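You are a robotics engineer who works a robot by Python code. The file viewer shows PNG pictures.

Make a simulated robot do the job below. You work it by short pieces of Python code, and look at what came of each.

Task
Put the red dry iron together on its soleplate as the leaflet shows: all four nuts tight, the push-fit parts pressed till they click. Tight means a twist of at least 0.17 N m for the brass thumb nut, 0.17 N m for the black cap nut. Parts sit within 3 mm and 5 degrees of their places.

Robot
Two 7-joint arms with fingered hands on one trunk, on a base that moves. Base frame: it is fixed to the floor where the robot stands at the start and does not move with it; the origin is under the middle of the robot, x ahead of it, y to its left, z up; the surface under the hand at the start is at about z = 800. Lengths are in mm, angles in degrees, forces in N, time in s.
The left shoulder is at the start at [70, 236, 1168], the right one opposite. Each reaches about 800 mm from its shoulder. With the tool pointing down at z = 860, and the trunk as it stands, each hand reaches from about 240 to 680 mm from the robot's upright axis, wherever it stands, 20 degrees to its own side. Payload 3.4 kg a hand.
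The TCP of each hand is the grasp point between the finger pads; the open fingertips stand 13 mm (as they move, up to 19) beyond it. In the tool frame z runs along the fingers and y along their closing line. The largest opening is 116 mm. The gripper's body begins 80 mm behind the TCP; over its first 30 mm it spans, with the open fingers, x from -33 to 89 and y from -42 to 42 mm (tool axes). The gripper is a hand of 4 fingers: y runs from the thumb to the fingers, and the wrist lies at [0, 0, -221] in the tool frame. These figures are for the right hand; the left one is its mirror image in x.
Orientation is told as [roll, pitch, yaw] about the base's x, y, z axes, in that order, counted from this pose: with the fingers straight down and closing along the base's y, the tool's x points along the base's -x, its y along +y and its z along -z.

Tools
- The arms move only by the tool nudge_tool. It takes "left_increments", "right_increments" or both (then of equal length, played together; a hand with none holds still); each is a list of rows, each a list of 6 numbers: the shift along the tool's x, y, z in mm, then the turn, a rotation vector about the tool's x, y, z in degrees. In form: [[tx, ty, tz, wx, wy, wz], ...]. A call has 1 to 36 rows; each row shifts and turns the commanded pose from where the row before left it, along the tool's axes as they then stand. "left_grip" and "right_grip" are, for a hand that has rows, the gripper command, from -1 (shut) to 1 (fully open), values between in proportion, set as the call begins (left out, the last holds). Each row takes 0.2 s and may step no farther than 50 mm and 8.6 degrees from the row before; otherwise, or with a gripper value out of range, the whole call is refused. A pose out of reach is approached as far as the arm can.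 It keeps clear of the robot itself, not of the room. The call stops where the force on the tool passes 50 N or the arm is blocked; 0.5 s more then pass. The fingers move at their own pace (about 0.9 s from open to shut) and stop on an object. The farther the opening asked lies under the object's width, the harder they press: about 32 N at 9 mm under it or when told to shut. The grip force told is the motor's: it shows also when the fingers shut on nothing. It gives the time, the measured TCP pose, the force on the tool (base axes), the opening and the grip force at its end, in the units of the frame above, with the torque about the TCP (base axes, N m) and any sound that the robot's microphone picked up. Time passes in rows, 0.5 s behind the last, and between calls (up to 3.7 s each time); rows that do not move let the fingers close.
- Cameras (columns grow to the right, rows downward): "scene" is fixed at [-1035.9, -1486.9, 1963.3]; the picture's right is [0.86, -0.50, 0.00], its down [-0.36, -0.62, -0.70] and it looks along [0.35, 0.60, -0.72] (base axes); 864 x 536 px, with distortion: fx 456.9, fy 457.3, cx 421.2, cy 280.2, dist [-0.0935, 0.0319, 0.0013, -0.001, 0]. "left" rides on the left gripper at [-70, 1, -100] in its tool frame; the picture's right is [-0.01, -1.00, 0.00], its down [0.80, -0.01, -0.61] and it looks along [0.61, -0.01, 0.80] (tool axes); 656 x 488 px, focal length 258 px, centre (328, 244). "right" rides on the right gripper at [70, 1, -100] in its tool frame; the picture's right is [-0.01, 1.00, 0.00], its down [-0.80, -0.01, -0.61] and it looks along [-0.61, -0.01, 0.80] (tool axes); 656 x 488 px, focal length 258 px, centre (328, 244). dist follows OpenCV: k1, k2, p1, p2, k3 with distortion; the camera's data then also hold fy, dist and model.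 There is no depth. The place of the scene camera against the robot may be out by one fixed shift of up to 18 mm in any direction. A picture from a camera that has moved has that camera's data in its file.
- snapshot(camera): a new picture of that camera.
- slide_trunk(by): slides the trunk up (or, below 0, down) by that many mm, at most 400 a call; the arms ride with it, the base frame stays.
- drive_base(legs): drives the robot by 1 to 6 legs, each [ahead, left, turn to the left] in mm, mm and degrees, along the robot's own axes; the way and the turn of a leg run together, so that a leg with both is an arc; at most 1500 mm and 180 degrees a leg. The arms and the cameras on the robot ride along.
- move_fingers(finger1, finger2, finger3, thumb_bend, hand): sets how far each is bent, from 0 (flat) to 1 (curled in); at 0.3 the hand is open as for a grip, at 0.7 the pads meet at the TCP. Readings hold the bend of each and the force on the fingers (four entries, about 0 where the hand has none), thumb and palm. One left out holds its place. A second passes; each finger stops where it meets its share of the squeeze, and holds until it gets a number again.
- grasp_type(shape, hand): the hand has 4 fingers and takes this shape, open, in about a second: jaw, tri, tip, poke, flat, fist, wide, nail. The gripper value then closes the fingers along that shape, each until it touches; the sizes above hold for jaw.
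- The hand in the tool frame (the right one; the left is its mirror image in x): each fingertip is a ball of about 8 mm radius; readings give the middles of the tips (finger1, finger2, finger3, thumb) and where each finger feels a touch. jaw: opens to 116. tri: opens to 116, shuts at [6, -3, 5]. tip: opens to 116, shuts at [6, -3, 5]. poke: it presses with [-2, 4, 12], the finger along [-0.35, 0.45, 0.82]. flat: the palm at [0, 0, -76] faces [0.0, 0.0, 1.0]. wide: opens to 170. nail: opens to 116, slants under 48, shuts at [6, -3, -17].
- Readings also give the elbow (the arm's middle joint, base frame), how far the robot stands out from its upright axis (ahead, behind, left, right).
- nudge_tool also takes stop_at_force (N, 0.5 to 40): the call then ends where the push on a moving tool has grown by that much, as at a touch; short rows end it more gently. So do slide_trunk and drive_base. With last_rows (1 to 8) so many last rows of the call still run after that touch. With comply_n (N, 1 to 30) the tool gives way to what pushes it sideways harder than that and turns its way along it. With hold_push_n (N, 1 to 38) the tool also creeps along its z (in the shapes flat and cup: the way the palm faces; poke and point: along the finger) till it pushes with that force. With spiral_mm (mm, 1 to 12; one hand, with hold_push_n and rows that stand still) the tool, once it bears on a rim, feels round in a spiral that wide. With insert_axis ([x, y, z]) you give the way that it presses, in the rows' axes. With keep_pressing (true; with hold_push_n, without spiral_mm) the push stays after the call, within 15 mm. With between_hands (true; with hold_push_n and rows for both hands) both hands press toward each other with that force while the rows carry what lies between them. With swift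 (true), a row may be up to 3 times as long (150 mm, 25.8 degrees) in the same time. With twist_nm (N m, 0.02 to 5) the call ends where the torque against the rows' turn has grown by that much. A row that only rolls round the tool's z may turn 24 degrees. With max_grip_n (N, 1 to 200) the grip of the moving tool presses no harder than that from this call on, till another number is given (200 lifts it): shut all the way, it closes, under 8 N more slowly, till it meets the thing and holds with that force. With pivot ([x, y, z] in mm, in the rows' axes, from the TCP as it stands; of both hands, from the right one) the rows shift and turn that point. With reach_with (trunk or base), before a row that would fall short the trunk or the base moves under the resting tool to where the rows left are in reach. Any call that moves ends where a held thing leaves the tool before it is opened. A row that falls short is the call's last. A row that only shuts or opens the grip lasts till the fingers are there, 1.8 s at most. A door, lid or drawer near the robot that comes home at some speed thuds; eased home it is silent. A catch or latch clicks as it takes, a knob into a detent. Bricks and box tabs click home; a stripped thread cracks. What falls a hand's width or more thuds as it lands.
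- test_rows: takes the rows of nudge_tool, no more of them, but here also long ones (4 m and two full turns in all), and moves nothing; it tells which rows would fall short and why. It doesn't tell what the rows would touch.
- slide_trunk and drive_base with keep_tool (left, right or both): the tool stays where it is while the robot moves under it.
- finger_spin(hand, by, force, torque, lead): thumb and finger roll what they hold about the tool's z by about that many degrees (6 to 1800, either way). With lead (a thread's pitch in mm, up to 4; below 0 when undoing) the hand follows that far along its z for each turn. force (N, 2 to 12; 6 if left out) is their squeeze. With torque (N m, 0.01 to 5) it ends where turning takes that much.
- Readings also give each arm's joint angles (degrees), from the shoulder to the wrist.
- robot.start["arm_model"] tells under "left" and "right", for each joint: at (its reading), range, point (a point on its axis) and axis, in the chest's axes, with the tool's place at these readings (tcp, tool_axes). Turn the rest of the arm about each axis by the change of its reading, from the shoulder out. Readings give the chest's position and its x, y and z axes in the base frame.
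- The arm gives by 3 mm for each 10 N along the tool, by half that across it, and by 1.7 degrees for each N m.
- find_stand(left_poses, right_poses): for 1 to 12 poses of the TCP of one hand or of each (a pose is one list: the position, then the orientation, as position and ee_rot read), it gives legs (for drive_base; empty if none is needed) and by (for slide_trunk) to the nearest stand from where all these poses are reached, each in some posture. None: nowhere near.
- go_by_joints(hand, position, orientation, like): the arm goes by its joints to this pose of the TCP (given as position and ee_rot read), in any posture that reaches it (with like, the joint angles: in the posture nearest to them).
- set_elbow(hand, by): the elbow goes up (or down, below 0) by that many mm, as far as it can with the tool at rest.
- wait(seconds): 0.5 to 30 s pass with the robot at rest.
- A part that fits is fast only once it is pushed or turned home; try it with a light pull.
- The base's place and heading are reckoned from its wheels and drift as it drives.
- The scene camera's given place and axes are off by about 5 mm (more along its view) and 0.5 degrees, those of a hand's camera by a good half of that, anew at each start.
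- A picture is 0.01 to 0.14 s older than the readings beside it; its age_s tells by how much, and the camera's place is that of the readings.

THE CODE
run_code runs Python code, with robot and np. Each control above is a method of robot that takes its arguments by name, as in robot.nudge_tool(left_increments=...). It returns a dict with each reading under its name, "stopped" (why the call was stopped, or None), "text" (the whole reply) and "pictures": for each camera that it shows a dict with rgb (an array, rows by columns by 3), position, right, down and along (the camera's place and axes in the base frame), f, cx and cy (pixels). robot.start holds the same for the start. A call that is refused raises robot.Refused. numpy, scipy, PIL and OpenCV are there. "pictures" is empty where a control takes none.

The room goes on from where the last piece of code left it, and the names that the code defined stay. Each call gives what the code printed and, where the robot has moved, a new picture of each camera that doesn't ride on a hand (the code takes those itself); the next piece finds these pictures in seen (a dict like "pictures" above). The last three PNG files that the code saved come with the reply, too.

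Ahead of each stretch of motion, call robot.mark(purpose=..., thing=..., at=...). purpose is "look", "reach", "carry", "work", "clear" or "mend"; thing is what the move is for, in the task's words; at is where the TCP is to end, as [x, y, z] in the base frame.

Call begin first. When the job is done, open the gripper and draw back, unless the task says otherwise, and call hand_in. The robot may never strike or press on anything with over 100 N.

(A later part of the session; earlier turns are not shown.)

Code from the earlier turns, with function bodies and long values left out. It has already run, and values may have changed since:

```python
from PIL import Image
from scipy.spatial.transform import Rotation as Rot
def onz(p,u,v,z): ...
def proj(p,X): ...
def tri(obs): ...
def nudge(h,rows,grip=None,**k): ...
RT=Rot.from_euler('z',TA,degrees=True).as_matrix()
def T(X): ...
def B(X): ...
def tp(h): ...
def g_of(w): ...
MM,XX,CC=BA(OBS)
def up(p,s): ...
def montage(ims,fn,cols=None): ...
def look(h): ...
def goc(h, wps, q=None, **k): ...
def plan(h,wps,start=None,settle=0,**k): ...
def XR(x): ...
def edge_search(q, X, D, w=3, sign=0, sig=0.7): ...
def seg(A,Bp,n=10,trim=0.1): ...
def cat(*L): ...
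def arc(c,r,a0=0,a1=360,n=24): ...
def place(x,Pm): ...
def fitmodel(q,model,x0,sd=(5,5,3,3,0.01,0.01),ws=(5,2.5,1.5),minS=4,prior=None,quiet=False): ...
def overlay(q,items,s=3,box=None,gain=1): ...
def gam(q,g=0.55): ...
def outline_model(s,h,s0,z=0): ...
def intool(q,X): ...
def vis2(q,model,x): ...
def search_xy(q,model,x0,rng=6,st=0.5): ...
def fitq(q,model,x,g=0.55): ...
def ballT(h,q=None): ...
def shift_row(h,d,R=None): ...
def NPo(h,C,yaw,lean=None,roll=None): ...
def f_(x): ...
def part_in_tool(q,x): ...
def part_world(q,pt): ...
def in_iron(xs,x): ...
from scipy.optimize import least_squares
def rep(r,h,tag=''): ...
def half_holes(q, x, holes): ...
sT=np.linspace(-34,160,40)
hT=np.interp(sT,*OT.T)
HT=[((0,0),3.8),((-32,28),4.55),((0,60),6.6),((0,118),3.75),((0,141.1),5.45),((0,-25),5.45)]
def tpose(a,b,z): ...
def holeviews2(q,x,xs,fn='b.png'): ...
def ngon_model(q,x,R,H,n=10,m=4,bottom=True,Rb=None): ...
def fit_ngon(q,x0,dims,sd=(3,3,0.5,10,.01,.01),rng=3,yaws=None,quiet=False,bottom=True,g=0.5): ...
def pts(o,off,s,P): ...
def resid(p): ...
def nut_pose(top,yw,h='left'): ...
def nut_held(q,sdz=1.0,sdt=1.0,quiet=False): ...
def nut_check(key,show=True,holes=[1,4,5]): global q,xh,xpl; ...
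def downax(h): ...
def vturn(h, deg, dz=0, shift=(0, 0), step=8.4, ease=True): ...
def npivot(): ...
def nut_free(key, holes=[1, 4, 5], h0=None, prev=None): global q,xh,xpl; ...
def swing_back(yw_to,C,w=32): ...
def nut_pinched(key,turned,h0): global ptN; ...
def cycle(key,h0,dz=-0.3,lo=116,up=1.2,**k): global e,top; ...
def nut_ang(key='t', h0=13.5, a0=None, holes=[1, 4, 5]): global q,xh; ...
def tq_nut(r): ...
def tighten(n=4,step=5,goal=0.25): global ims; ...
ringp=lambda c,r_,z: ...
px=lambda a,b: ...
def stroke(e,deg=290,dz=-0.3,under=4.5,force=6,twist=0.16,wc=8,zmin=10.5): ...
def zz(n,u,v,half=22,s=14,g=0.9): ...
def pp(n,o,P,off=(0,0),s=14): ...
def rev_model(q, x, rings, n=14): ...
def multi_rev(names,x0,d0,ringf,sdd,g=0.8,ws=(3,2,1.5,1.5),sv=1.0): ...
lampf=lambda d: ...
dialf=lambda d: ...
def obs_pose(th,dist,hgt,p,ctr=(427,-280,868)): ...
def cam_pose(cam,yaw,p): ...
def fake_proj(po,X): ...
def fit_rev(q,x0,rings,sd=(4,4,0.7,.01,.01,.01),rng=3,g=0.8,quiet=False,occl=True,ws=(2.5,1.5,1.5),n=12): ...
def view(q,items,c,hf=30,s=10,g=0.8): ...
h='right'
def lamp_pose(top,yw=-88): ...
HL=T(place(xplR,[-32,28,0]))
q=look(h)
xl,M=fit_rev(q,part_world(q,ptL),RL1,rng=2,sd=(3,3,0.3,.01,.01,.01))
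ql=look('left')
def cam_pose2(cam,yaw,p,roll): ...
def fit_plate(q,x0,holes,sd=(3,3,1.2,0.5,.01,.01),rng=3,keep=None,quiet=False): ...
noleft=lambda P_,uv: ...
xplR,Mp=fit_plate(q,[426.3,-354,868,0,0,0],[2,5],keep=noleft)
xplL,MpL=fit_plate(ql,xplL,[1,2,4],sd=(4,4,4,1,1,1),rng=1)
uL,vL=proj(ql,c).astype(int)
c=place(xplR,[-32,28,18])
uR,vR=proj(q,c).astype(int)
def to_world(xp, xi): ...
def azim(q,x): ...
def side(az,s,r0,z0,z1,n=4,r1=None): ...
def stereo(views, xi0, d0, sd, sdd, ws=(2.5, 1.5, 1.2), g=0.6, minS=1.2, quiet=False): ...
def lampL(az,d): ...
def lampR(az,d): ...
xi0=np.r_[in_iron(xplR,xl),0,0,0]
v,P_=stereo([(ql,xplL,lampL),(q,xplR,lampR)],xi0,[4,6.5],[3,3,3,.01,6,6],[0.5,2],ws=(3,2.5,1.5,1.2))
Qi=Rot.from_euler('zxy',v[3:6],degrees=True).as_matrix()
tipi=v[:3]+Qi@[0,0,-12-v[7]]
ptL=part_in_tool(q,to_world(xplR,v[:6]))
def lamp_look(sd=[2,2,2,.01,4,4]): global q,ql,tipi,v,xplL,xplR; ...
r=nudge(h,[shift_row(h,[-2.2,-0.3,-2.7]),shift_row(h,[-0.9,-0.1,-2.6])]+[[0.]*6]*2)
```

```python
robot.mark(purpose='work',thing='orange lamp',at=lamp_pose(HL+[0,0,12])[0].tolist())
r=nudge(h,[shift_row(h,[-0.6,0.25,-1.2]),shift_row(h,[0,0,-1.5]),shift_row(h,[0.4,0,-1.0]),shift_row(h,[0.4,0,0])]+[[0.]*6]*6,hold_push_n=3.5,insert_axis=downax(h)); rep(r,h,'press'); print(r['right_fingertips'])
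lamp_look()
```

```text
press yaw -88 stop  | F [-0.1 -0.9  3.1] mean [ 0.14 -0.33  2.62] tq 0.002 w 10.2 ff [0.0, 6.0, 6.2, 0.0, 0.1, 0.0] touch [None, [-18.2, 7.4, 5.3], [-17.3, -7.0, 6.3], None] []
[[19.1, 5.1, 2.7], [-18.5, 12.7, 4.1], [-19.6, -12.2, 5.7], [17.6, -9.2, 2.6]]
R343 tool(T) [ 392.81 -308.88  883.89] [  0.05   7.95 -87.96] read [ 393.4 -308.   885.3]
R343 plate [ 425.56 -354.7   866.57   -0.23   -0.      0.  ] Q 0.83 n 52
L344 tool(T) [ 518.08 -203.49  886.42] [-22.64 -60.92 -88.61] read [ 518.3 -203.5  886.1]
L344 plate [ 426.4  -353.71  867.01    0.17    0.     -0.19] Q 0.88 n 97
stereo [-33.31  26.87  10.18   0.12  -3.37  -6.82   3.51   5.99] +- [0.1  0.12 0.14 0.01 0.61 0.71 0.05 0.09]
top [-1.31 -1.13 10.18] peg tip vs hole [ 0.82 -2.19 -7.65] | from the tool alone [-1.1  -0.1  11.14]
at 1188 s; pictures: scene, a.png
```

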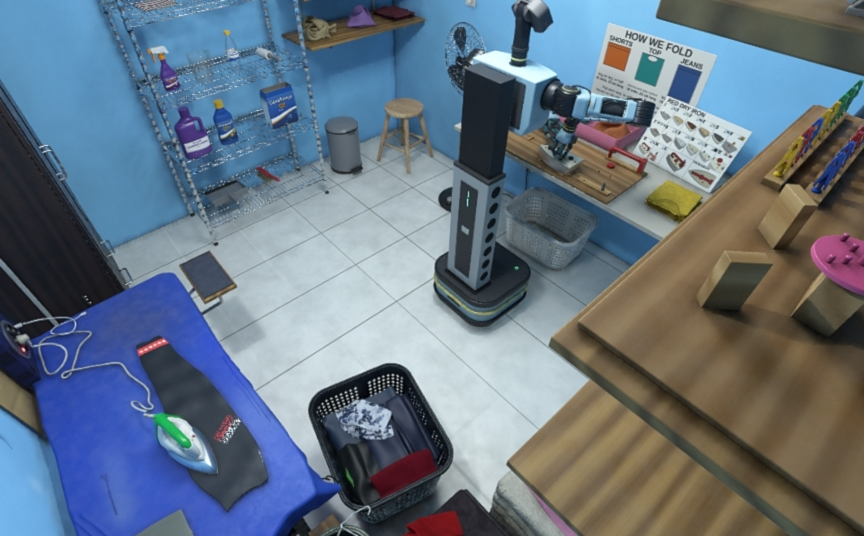

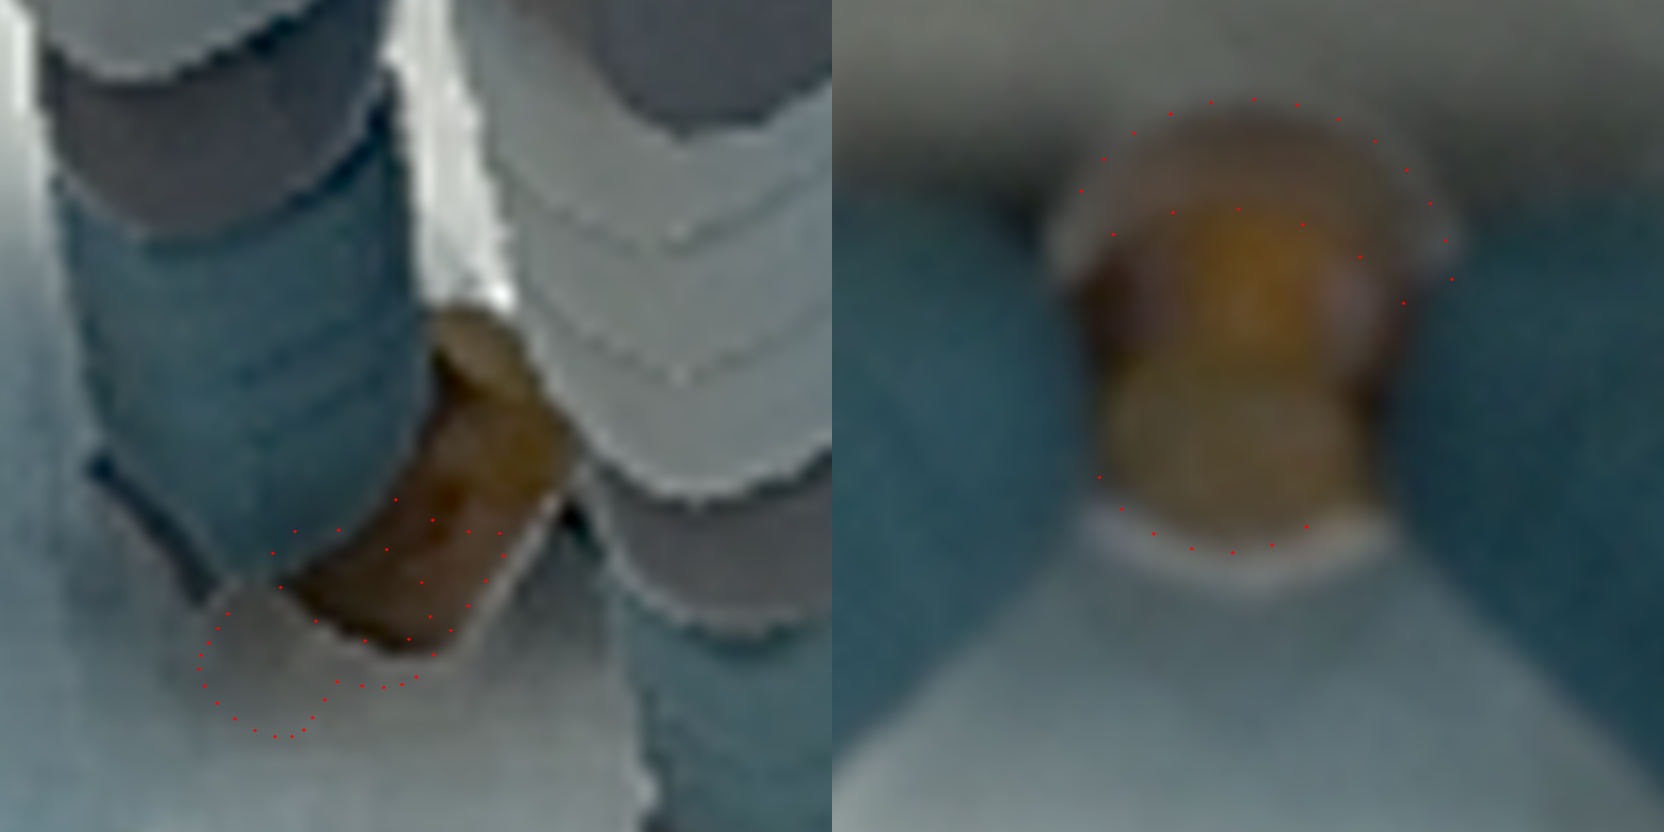

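```python
def lampL2(az,d): return cat(side(az,1,6.95,-4,-11.5,5),arc([0,0,-12],6.95,az-10,az+80,8),arc([0,0,-3],6.95,az+15,az+70,4),arc([0,0,0],4.3,az+170,az+230,4))
v,P_=stereo([(ql,xplL,lampL2),(q,xplR,lampR)],[-32,28,13,0,0,0],[0],[1,1,2,.01,3,3],[1],ws=(2,1.5,1.2))
montage([view(ql,[P_[0]],place(xplL,[-32,28,8]),26,16,0.6),view(q,[P_[1]],place(xplR,[-32,28,12]),26,16,0.6)],'a.png')
print('ball over plate',ballT(h,q)[2]-xplR[2])
```

```text
stereo [-33.04  28.23  12.53   0.    -4.49  -6.29   0.  ] +- [0.12 0.12 0.15 0.01 0.65 0.81 1.  ]
ball over plate 9.743597362722312
at 1188 s; pictures: a.png
```

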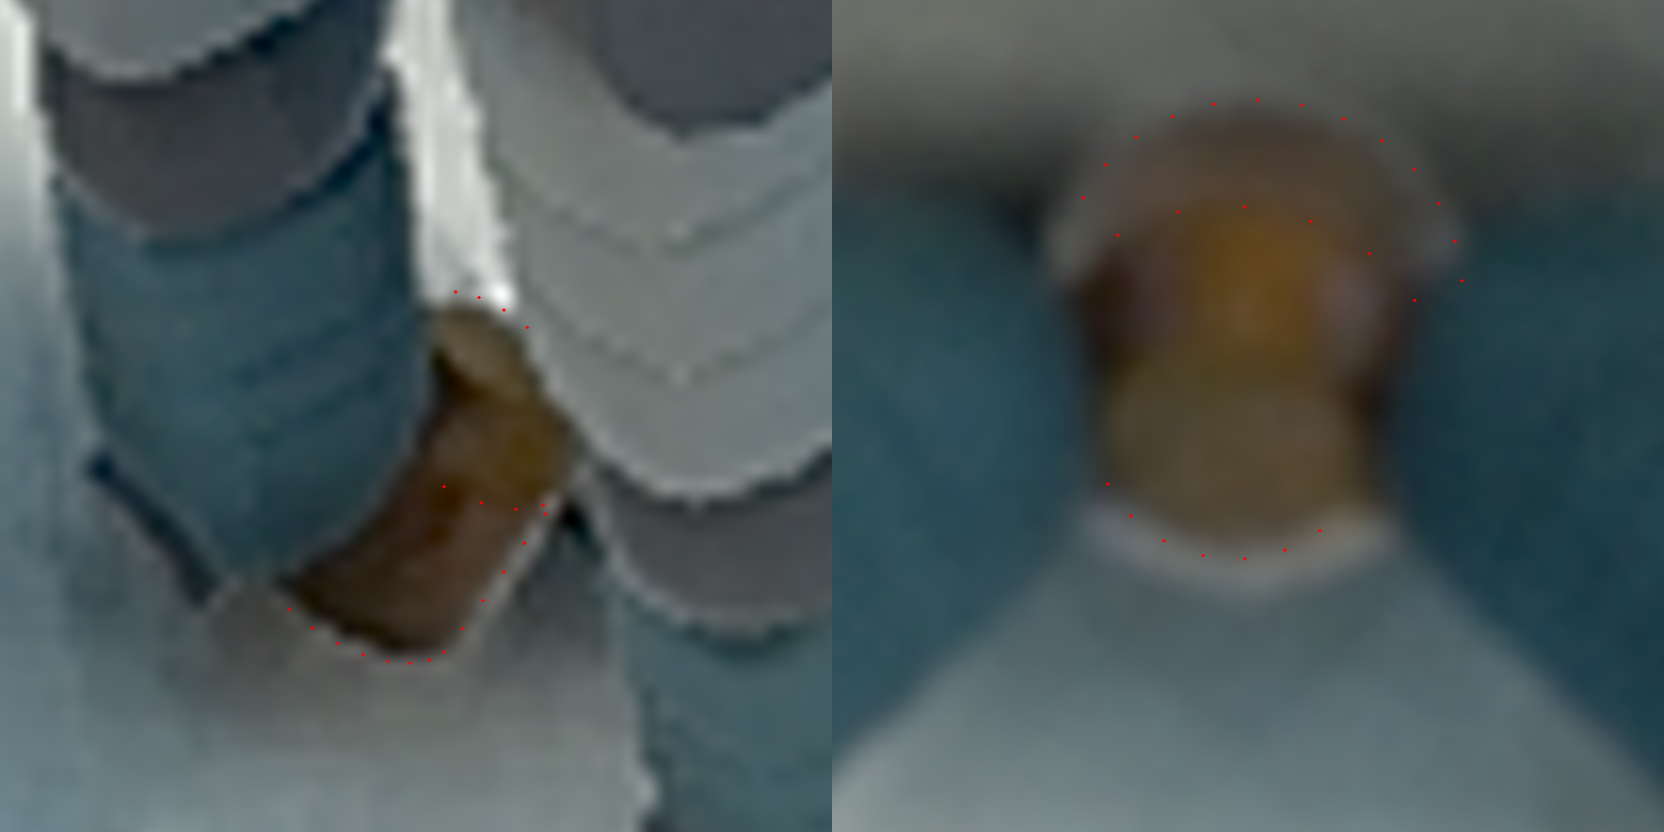

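```python
cb=in_iron(xplR,ballT(h,q)); print(cb)
d=np.r_[np.array([-32.4,28.1])-cb[:2],0]
r=nudge(h,[[0.]*6,shift_row(h,d*0.5+[0,0,5.5]),shift_row(h,d*0.5+[0,0,6])],g_of(19)); rep(r,h,'up')
r=nudge(h,[[0.]*6]*12,-1,max_grip_n=5,hold_push_n=7,insert_axis=downax(h)); rep(r,h,'press'); print(r['right_fingertips'],r['stopped'])
q=look(h); xplR,Mp=fit_plate(q,xplR,[2,5],keep=noleft); ql=look('left'); print('ball',in_iron(xplR,ballT(h,q))-[-32,28,0])
montage([view(ql,[place(xplL,rev_model(ql,xplL,[(6.95,0,'near')])[0]+[-32,28,0])],place(xplL,[-32,28,8]),26,16,0.6),view(q,[],place(xplR,[-32,28,12]),26,16,0.6)],'a.png')
```

```text
[-32.20915607  27.57666934   9.74328295]
up yaw -88 stop  | F [ 0.1  0.3 -0.3] mean None tq -0.011 w 18.8 ff [0.0, 0.1, 0.1, 0.0, 0.1, 0.0] touch None []
  || heard: snap
press yaw -88 stop  | F [2.1 0.4 6.9] mean [1.8  0.59 5.42] tq 0.032 w 0.0 ff [0.0, 8.7, 0.1, 0.0, 0.0, 0.0] touch [None, [-20.4, 4.7, 10.0], None, None] ['heard: snap']
[[18.8, 5.9, 5.4], [-18.9, 6.2, 4.0], [-18.9, -6.6, 4.2], [18.4, -5.0, 4.8]] None
R345 tool(T) [ 393.21 -306.75  893.23] [  0.35   7.81 -88.33] read [ 393.9 -306.8  893. ]
R345 plate [ 425.8  -353.51  868.57   -0.13    0.      0.  ] Q 0.95 n 40
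L346 tool(T) [ 518.13 -203.23  886.44] [-22.65 -60.94 -88.6 ] read [ 518.4 -203.2  886. ]
ball [-0.09362969  0.5582913  17.12754533]
at 1194 s; pictures: scene, a.png
```

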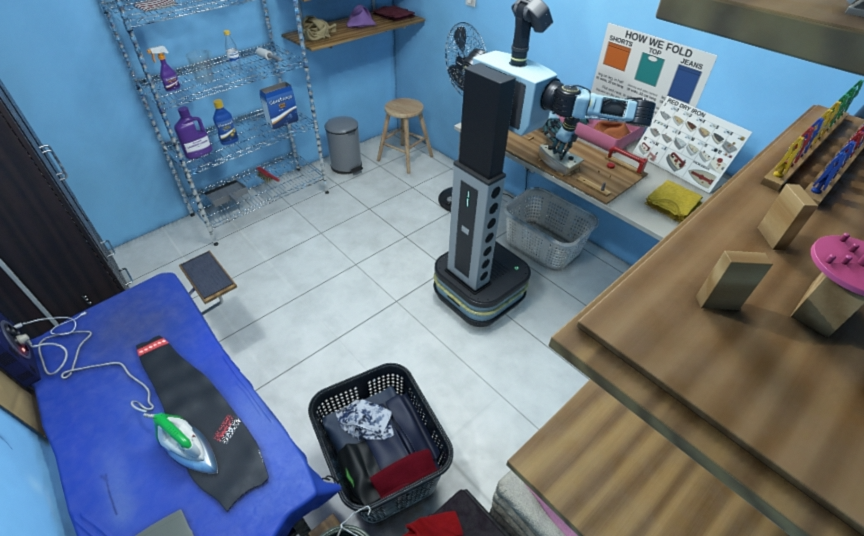

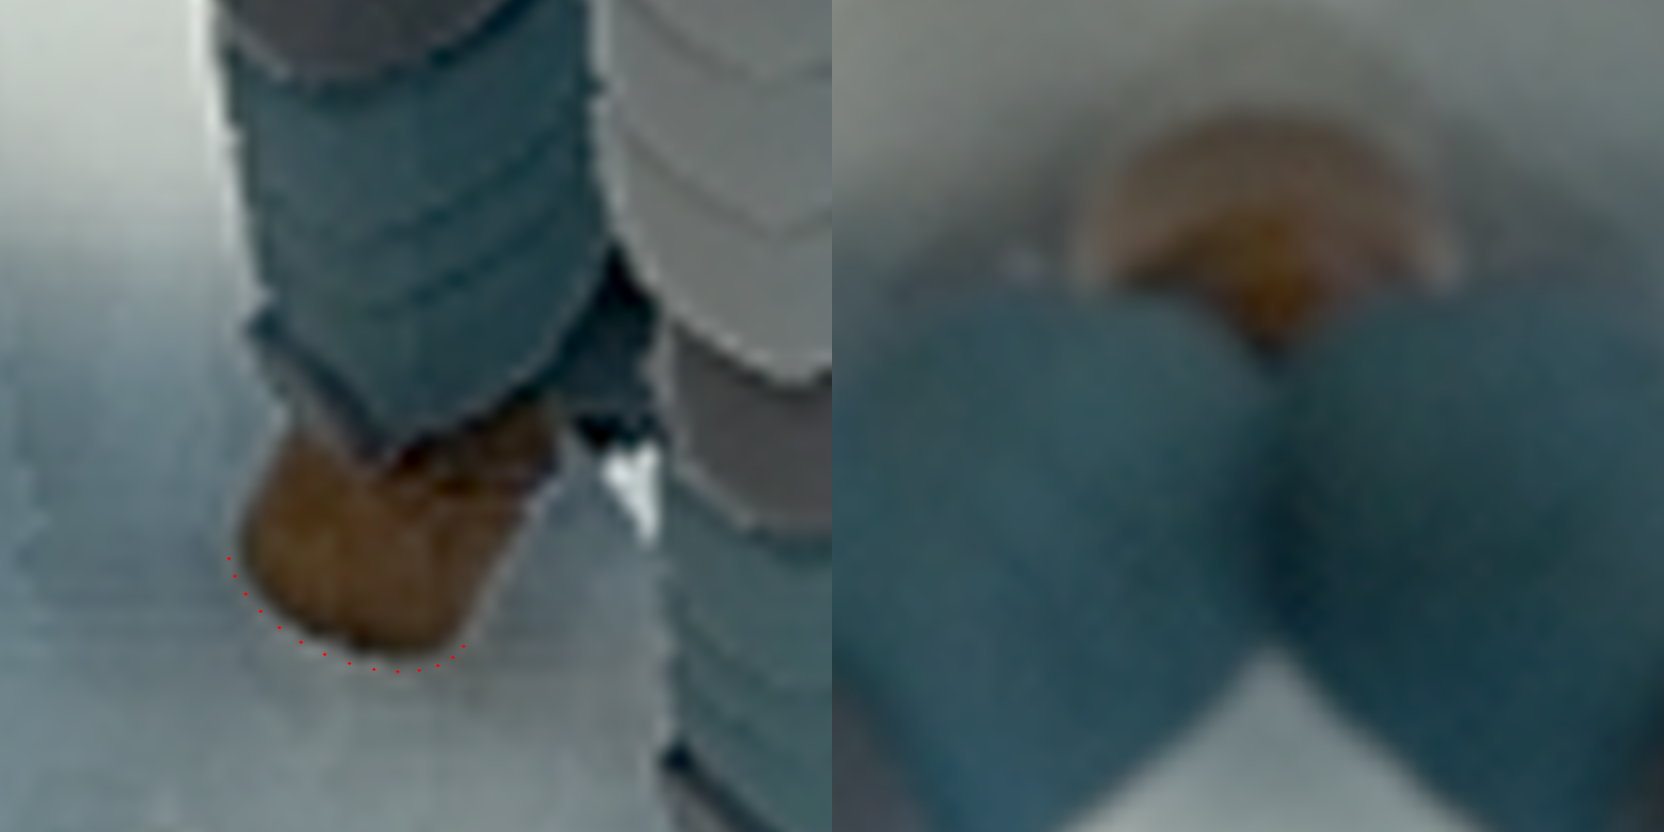

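```python
r=nudge(h,[shift_row(h,[0,0,2.5]),[0.]*6,shift_row(h,[0,-0.3,-3.0]),shift_row(h,[0,-0.2,-3.2])]+[[0.]*6]*1,g_of(19)); rep(r,h,'round it')
q=look(h); xplR,Mp=fit_plate(q,xplR,[2,5],keep=noleft); cb=in_iron(xplR,ballT(h,q))-[-32,28,0]; print('ball',cb)
if np.abs(cb[:2]).max()<2.5 and 9<cb[2]<15:
    r=nudge(h,[shift_row(h,[-0.7*cb[0],-0.7*cb[1],0.85*(10.4-cb[2])])]+[[0.]*6]*4,g_of(4),max_grip_n=5.5); rep(r,h,'pinch'); z0=tp(h)[0][2]
    r=nudge(h,[shift_row(h,[0,0,1.1])]+[[0.]*6]*3); rep(r,h,'pull'); print(tp(h)[0][2]-z0)
    ql=look('left')
    montage([view(ql,[place(xplL,rev_model(ql,xplL,[(6.95,0,'near')])[0]+[-32,28,0])],place(xplL,[-32,28,8]),26,16,0.6)],'a.png')
```

```text
round it yaw -88 stop  | F [-0.4  0.7  0.1] mean None tq 0.007 w 18.5 ff [0.1, 0.0, 0.0, 0.0, 0.1, 0.1] touch None []
R347 tool(T) [ 392.49 -309.25  887.84] [  0.22   8.   -88.31] read [ 392.  -309.6  887.6]
R347 plate [ 425.64 -354.15  868.07   -0.07    0.      0.  ] Q 0.78 n 51
ball [-0.63144285 -1.24252786 12.16948137]
pinch yaw -88 stop  | F [ 1.  -0.7  1. ] mean [ 1.29 -1.24  0.9 ] tq -0.018 w 8.4 ff [0.1, 5.6, 4.1, 0.1, 0.1, 0.0] touch [None, [-19.0, 8.0, 6.7], [-19.6, -5.9, 7.0], None] []
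pull yaw -88 stop  | F [1.4 0.9 1.2] mean [ 1.44  0.5  -0.32] tq -0.035 w 8.4 ff [0.1, 4.4, 3.0, 0.0, 0.0, 0.0] touch [None, [-19.8, 8.1, 7.2], [-18.2, -6.0, 7.0], None] []
0.8000000000000682
L348 tool(T) [ 518.28 -203.42  886.42] [-22.66 -60.92 -88.59] read [ 518.5 -203.4  886. ]
at 1199 s; pictures: scene, a.png
```

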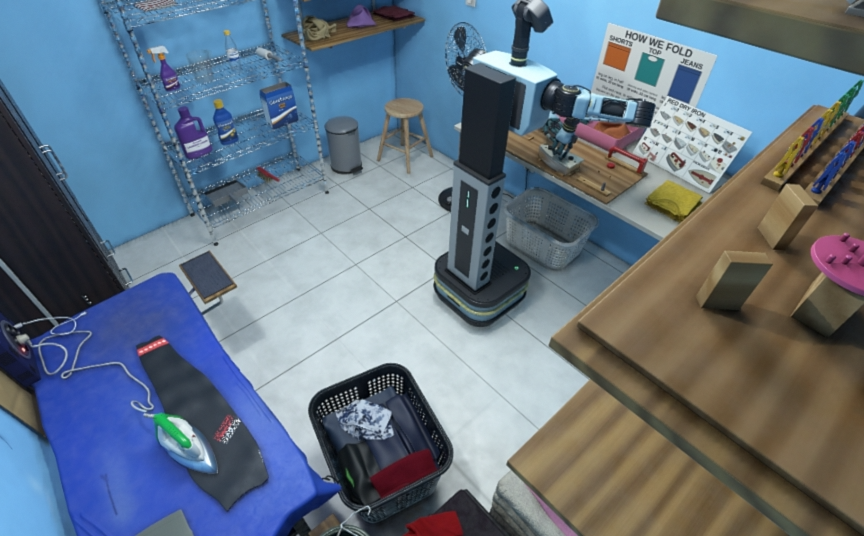

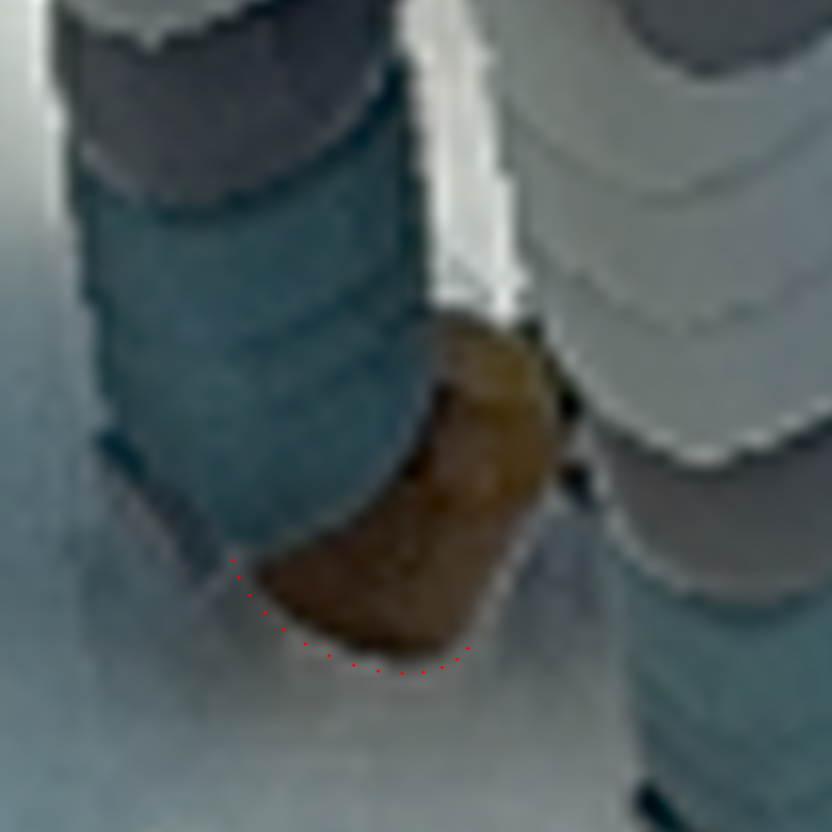

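```python
r=nudge(h,[shift_row(h,[0,0,1.6])]+[[0.]*6]*3); rep(r,h,'pull'); print(tp(h)[0][2]-z0)
ql=look('left')
montage([view(ql,[place(xplL,rev_model(ql,xplL,[(6.95,0,'near')])[0]+[-32,28,0])],place(xplL,[-32,28,8]),26,16,0.6)],'a.png')
```

```text
pull yaw -88 stop  | F [1.7 0.3 0.8] mean [1.63 0.95 0.42] tq 0.019 w 8.2 ff [0.1, 3.3, 1.8, 0.0, 0.0, 0.0] touch [None, [-18.3, 7.9, 9.6], [-19.1, -3.9, 8.0], None] []
1.900000000000091
L349 tool(T) [ 518.28 -203.42  886.32] [-22.67 -60.92 -88.59] read [ 518.5 -203.4  886. ]
at 1199 s; pictures: scene, a.png
```

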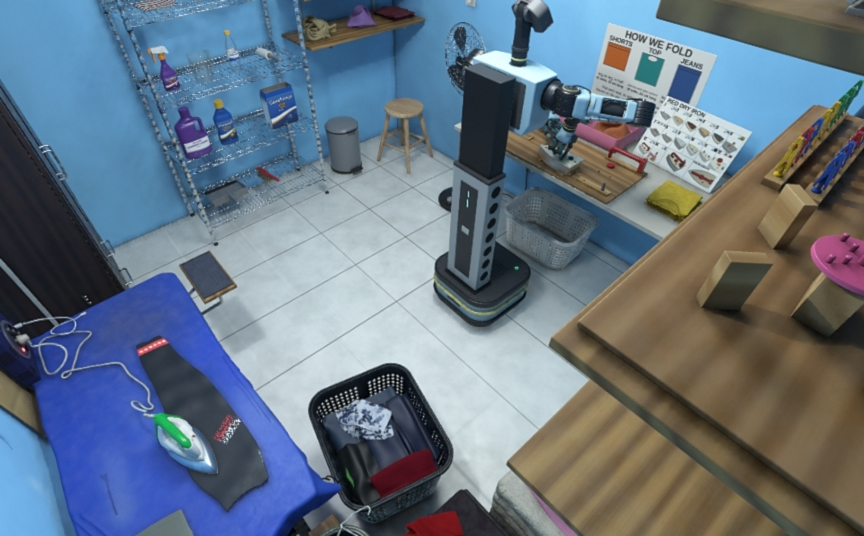

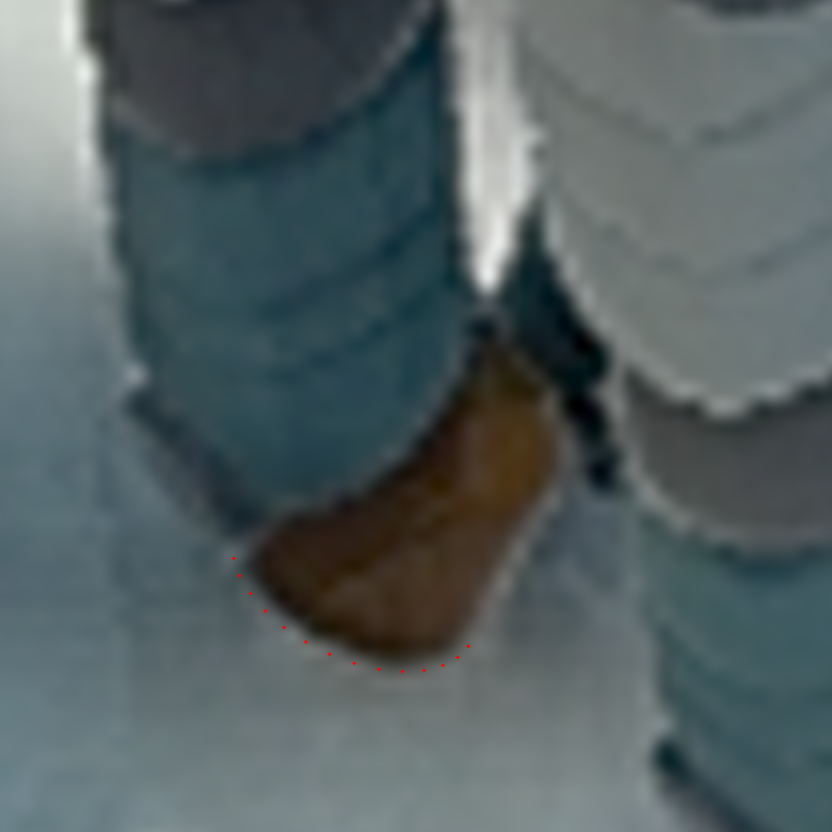

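```python
X,res=tri([(CC['R322'],1122/2-.25,398/2-.25),(CC['R337'],1216/2-.25,730/2-.25)]); print('hole on block',T(X),res)
print('front foot',T(onz(CC['R339'],1236/2,622/2,823.5)),T(onz(CC['L323'],140/1.5,218/1.5,823.5)))
print('dial',T(onz(CC['R337'],1113/2,440/2,825)),T(onz(CC['L323'],226/1.5,157/1.5,825)))
ims=[up(gam(CC['L323'],0.7),5)[0:900,0:800],up(gam(CC['R337'],0.7),4)[560:1560,2050:2624],up(gam(CC['R322'],0.7),4)[0:900,1900:2624][:,:600]]
montage(ims,'a.png')
```

```text
hole on block [ 672.94553098 -586.26877594  884.57913466] [array([-0.8,  0. ]), array([0.7, 0.1])]
front foot [ 669.70606444 -422.78737572  823.5       ] [ 669.25800467 -424.79849731  823.5       ]
dial [ 611.7946929  -462.36930382  825.        ] [ 614.51733264 -460.45039584  825.        ]
at 1199 s; pictures: none, as the robot has not moved
```

```python
XD=np.array([613.5,-462,825.5,0,0,0])
cb=ballT(h)
wps=[NPo(h,cb+[2,0,22],-88),NPo(h,[470,-380,925],-62),NPo(h,[585,-450,885],-14),NPo(h,[XD[0],XD[1],846],-4)]
rows=plan(h,wps,blend=20,settle=2); t=robot.test_rows(right_increments=rows); print(len(rows),t['text'][:300])
if 'short' not in t['text']:
    robot.mark(purpose='reach',thing='red dial',at=NPo(h,[XD[0],XD[1],823],-4)[0].tolist())
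    r=nudge(h,rows[:2],g_of(16)) if False else None
    r=nudge(h,rows,g_of(48)); rep(r,h,'over')
    q=look(h); RDI=[(18.3,-1.5,'all'),(18.3,-13,'near')]
    xd,M=fit_rev(q,XD,RDI,rng=5,sd=(4,4,1.5,.01,.01,.01)); print(xd[:3]-ballT(h,q))
    ql=look('left')
    montage([view(q,[place(xd,M[0])],B(xd[:3]),hf=70,s=6),view(ql,[],B(xd[:3]),hf=42,s=10)],'a.png'); Image.fromarray(up(gam(q,0.8),2)).save('b.png')
```

```text
16 every row is in reach
right fingertips at the last pose, as now bent (base frame): [[646.0, -347.0, 854.0], [682.0, -338.0, 846.0], [685.0, -358.0, 848.0], [648.0, -360.0, 853.0]]
over yaw -4 stop  | F [ 0.1 -0.4 -0.3] mean [ 0.49 -0.29 -0.7 ] tq -0.012 w 47.0 ff [0.0, 0.0, 0.0, 0.0, 0.1, 0.1] touch None []
R350 tool(T) [ 591.94 -460.21  853.69] [ 0.12  7.96 -3.85] read [ 594.9 -460.1  854.3]
R350 fit [ 613.06 -464.07  827.85    0.     -0.     -0.  ] Q 0.94 n 36
[  3.03357698  -2.65120626 -18.26015991]
L351 tool(T) [ 518.4  -203.31  885.91] [-22.67 -60.91 -88.58] read [ 518.7 -203.2  885.5]
at 1203 s; pictures: scene, a.png, b.png
```

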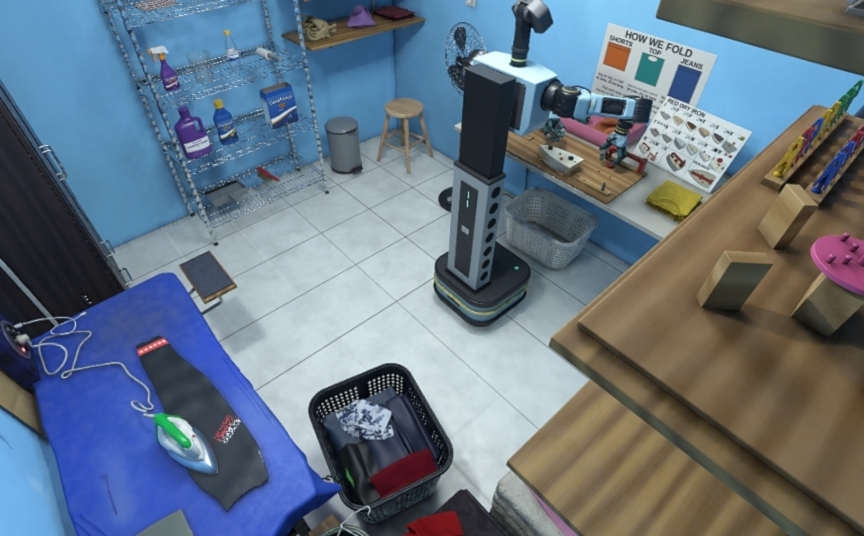

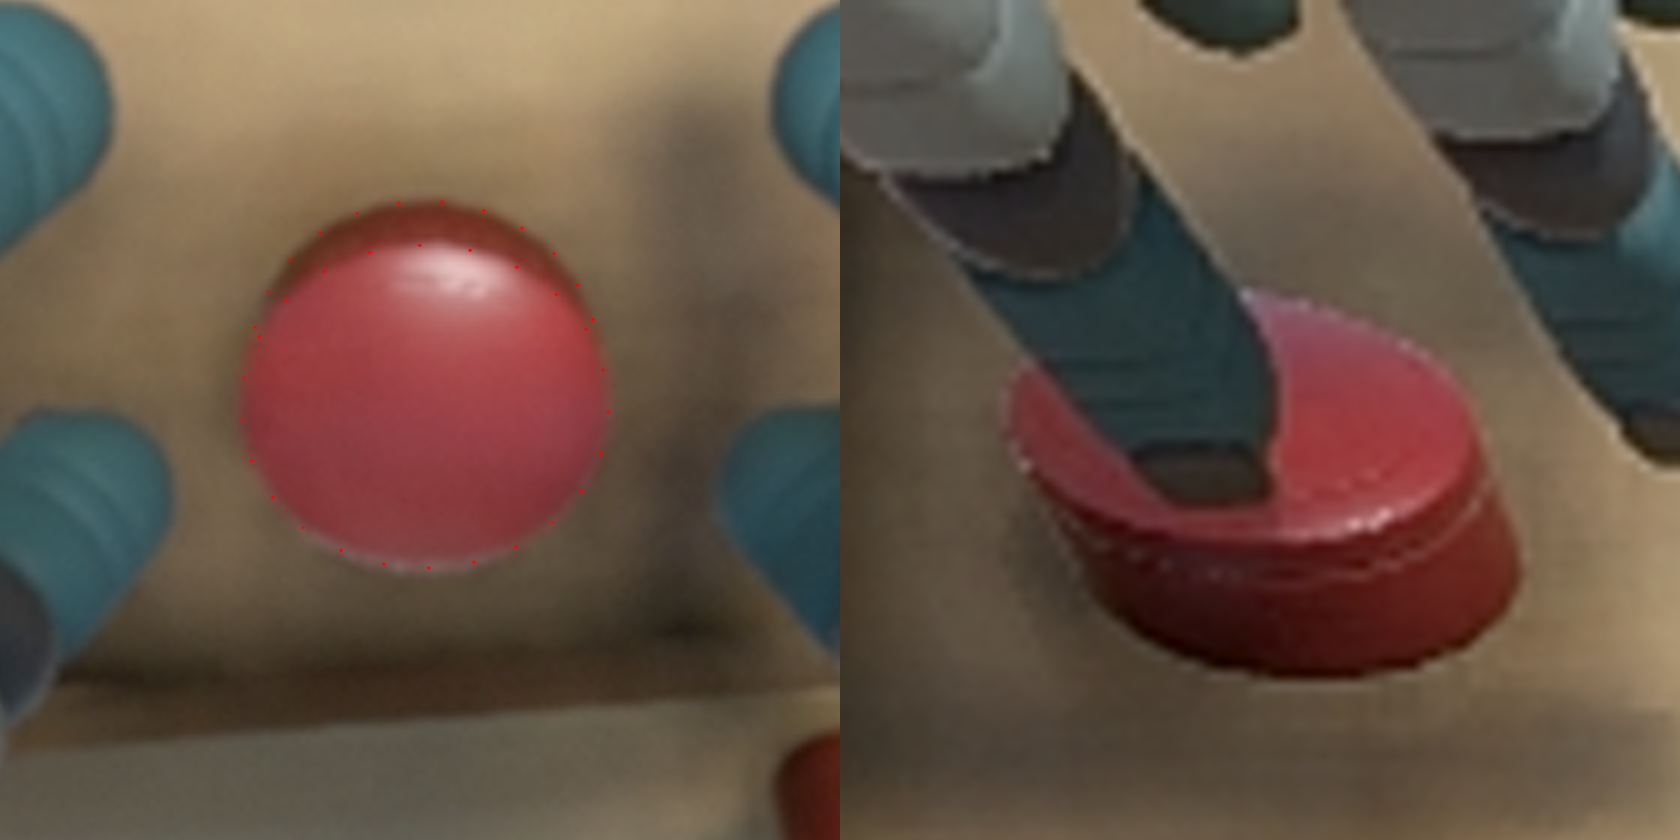

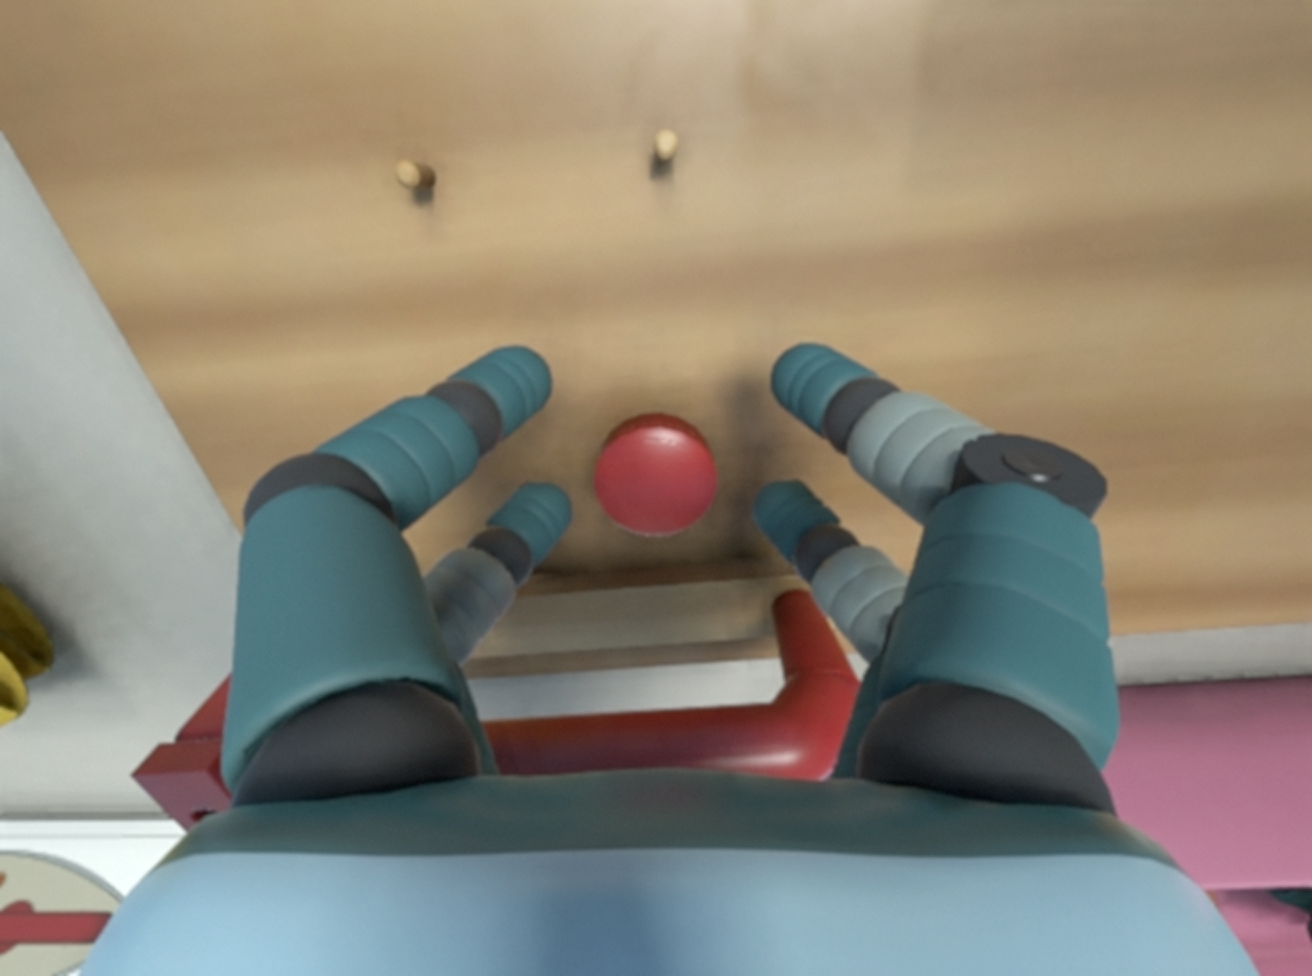

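```python
v,ims=multi_rev(['R350','R337','R335','R333','L323'],[613.5,-463,825],[18.3,11.5],dialf,np.array([3,4]),ws=(4,3,2,1.5),sv=1.0)
montage(ims,'b.png',cols=4)
Cs=np.array([613.6,-464.1,824.0])
r=goc(h,[NPo(h,Cs+[0,0,10],-4),NPo(h,Cs,-4)],q,pk=dict(vmax=10,blend=3,settle=2)); rep(r,h,'down')
RDI=[(v[3],0,'all'),(v[3],-v[4],'near')]
q=look(h); xd,M=fit_rev(q,[613.6,-464.1,825,0,0,0],RDI,rng=4,sd=(4,4,1.5,.01,.01,.01)); print(xd[:3]-ballT(h,q))
ql=look('left')
montage([view(q,[place(xd,M[0])],B(xd[:3]),hf=70,s=6),view(ql,[],B(xd[:3]),hf=42,s=10)],'a.png')
```

```text
centre [ 615.19 -464.19  824.14] dims [18.58 11.48] offsets [[-1.2, 0.0, 0.4], [0.4, 0.4, -1.7], [0.5, -0.4, -0.7], [-0.0, -1.2, 0.7], [0.4, 1.1, 1.2]]
down yaw -4 stop  | F [0.3 0.6 0.2] mean [ 0.01 -0.19 -0.32] tq -0.010 w 47.0 ff [0.0, 0.1, 0.1, 0.0, 0.0, 0.0] touch None []
R352 tool(T) [ 597.44 -462.2   831.27] [-0.26  8.39 -3.92] read [ 598.5 -462.8  830.5]
R352 fit [ 614.46 -463.58  825.95   -0.     -0.     -0.  ] Q 0.92 n 36
[-1.00738044 -0.11981768  2.39991571]
L353 tool(T) [ 518.32 -203.29  885.89] [-22.65 -60.9  -88.6 ] read [ 518.6 -203.2  885.5]
at 1204 s; pictures: scene, b.png, a.png
```

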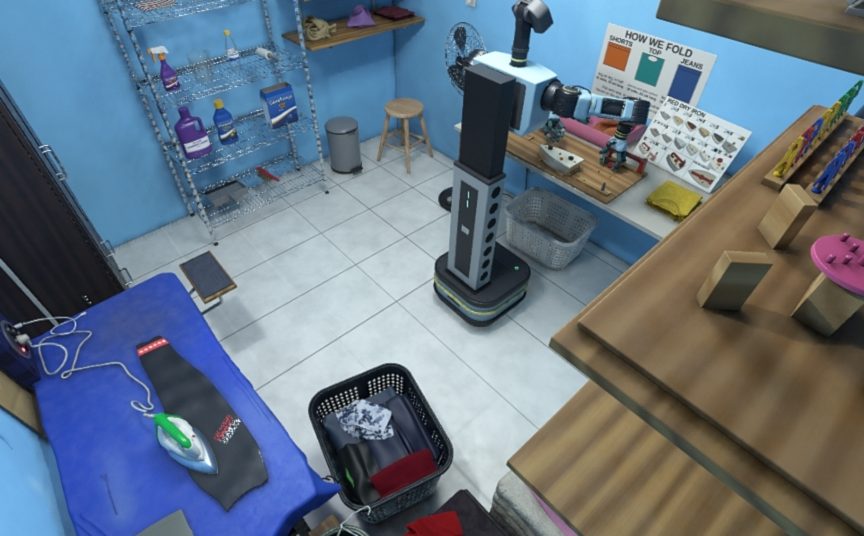

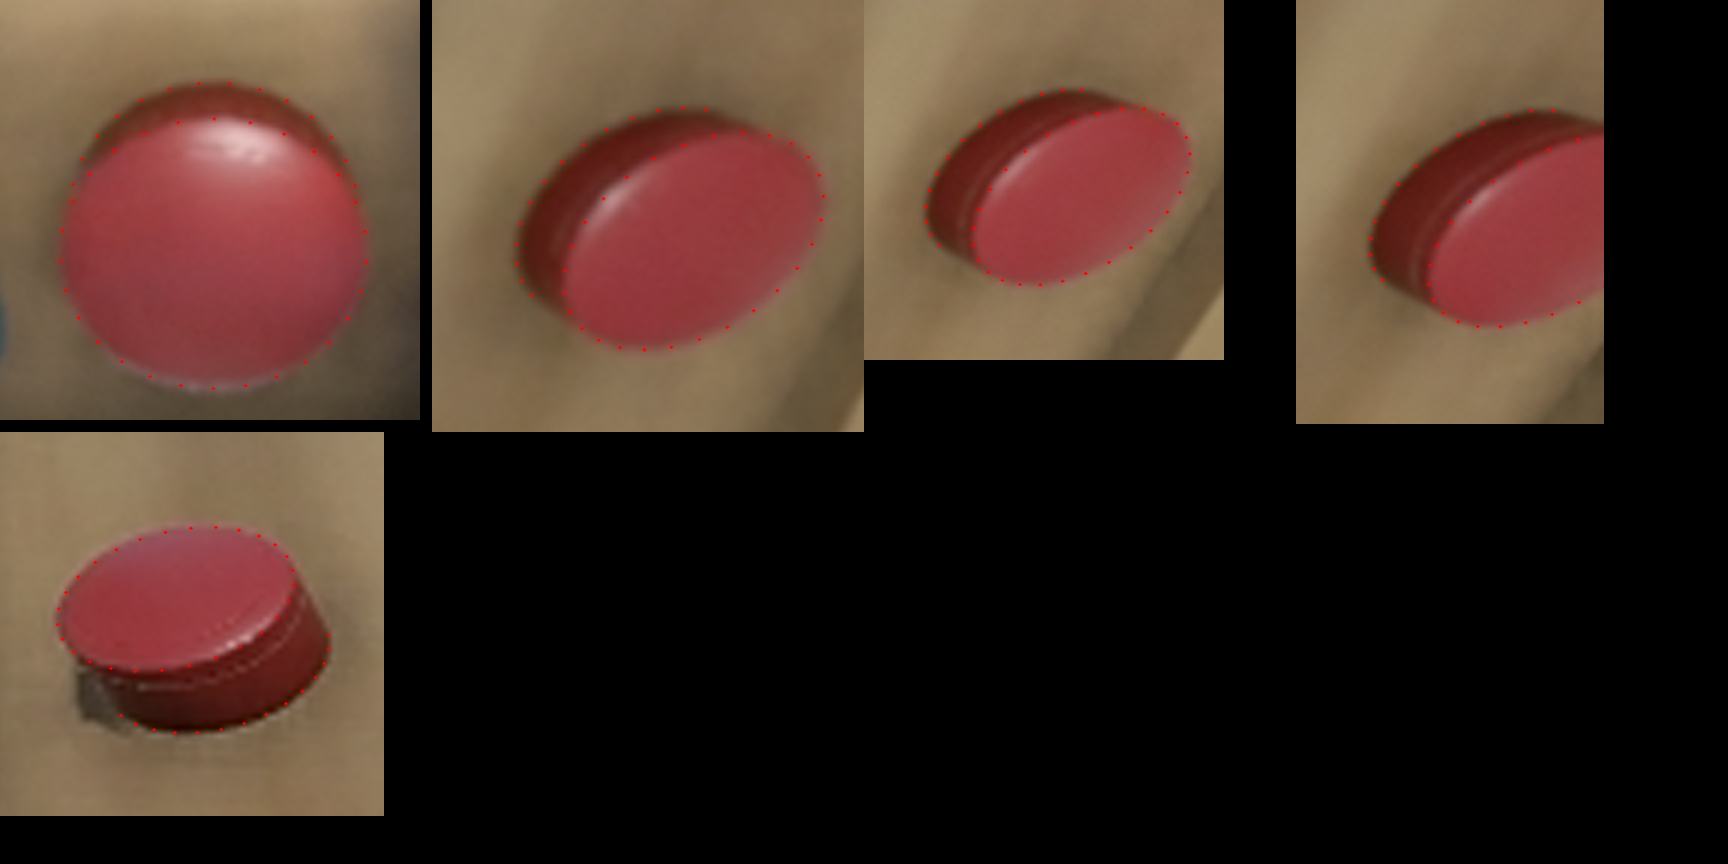

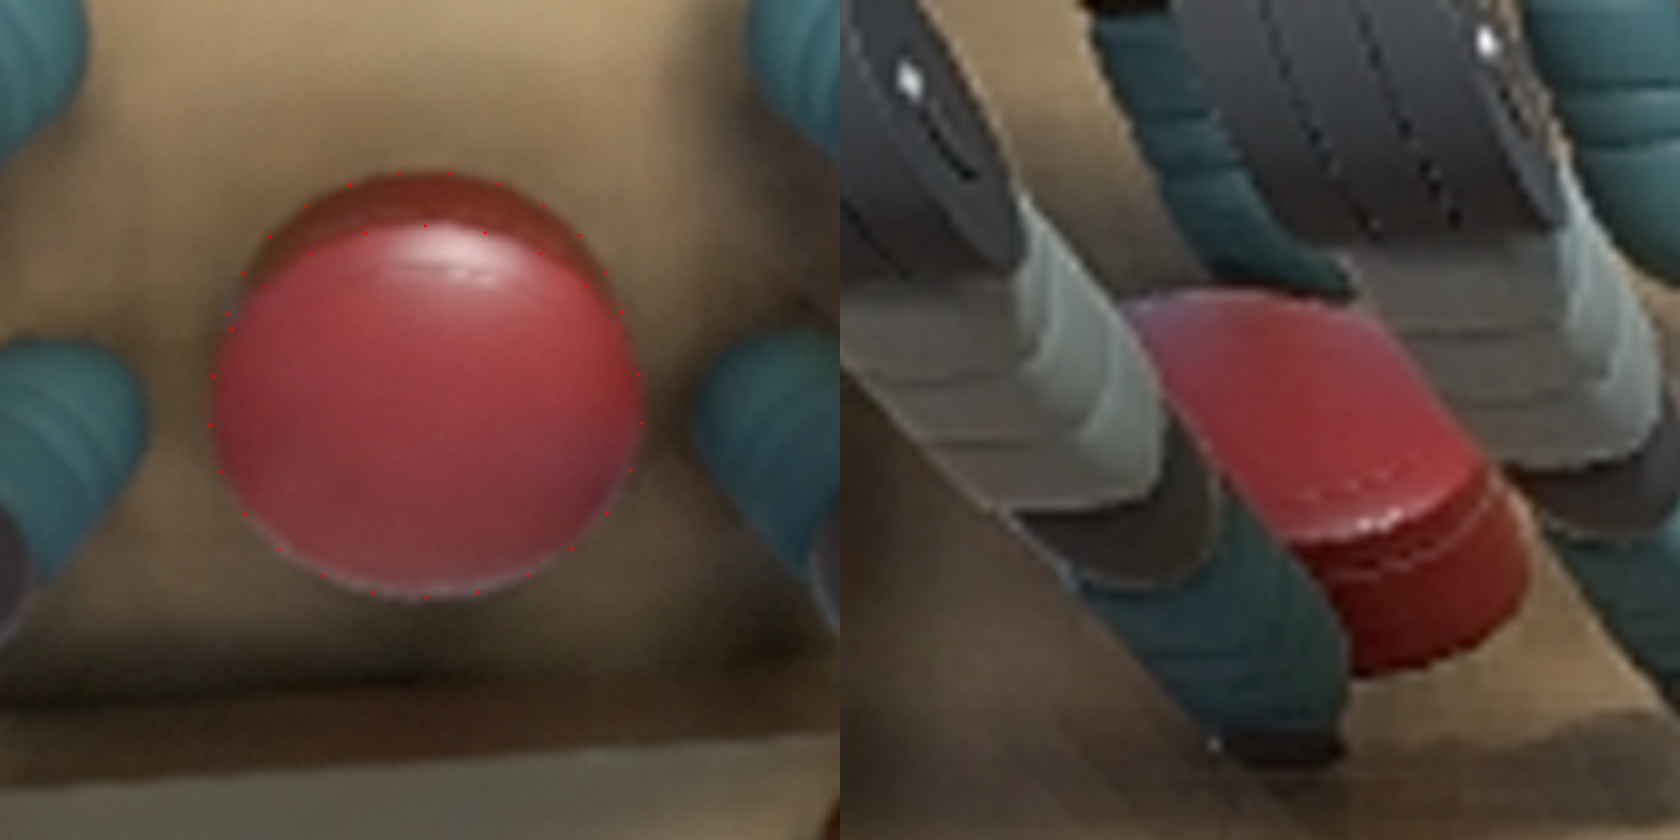

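```python
r=nudge(h,[shift_row(h,[-0.5,-0.1,-0.4])]+[[0.]*6]*5,g_of(26),max_grip_n=8); rep(r,h,'pinch'); print(r['right_fingertips'])
q=look(h); xd,M=fit_rev(q,xd,RDI,rng=2,sd=(4,4,1.5,.01,1,1)); print(intool(q,B(xd[:3])))
ql=look('left')
montage([view(q,[place(xd,M[0])],B(xd[:3]),hf=70,s=6),view(ql,[],B(xd[:3]),hf=42,s=10)],'a.png')
```

```text
pinch yaw -4 stop  | F [-0.3 -0.1 -0.5] mean [-0.04  0.12 -0.34] tq 0.013 w 29.6 ff [0.1, 7.3, 7.2, 0.0, 0.0, 0.0] touch [None, [-19.2, 18.3, 3.3], [-18.3, -19.3, 4.1], None] []
[[19.5, 12.0, 0.2], [-18.5, 24.6, 3.3], [-19.3, -25.2, 3.7], [18.4, -16.1, 1.6]]
R354 tool(T) [ 597.93 -463.55  830.27] [-0.2   8.28 -3.92] read [ 599.5 -462.2  829.7]
R354 fit [ 614.59 -465.83  827.37    0.      0.6     0.73] Q 0.94 n 33
[-17.01816921  -1.13364412   0.46132376]
L355 tool(T) [ 518.3  -203.29  885.9 ] [-22.66 -60.91 -88.59] read [ 518.6 -203.2  885.5]
at 1207 s; pictures: scene, a.png
```

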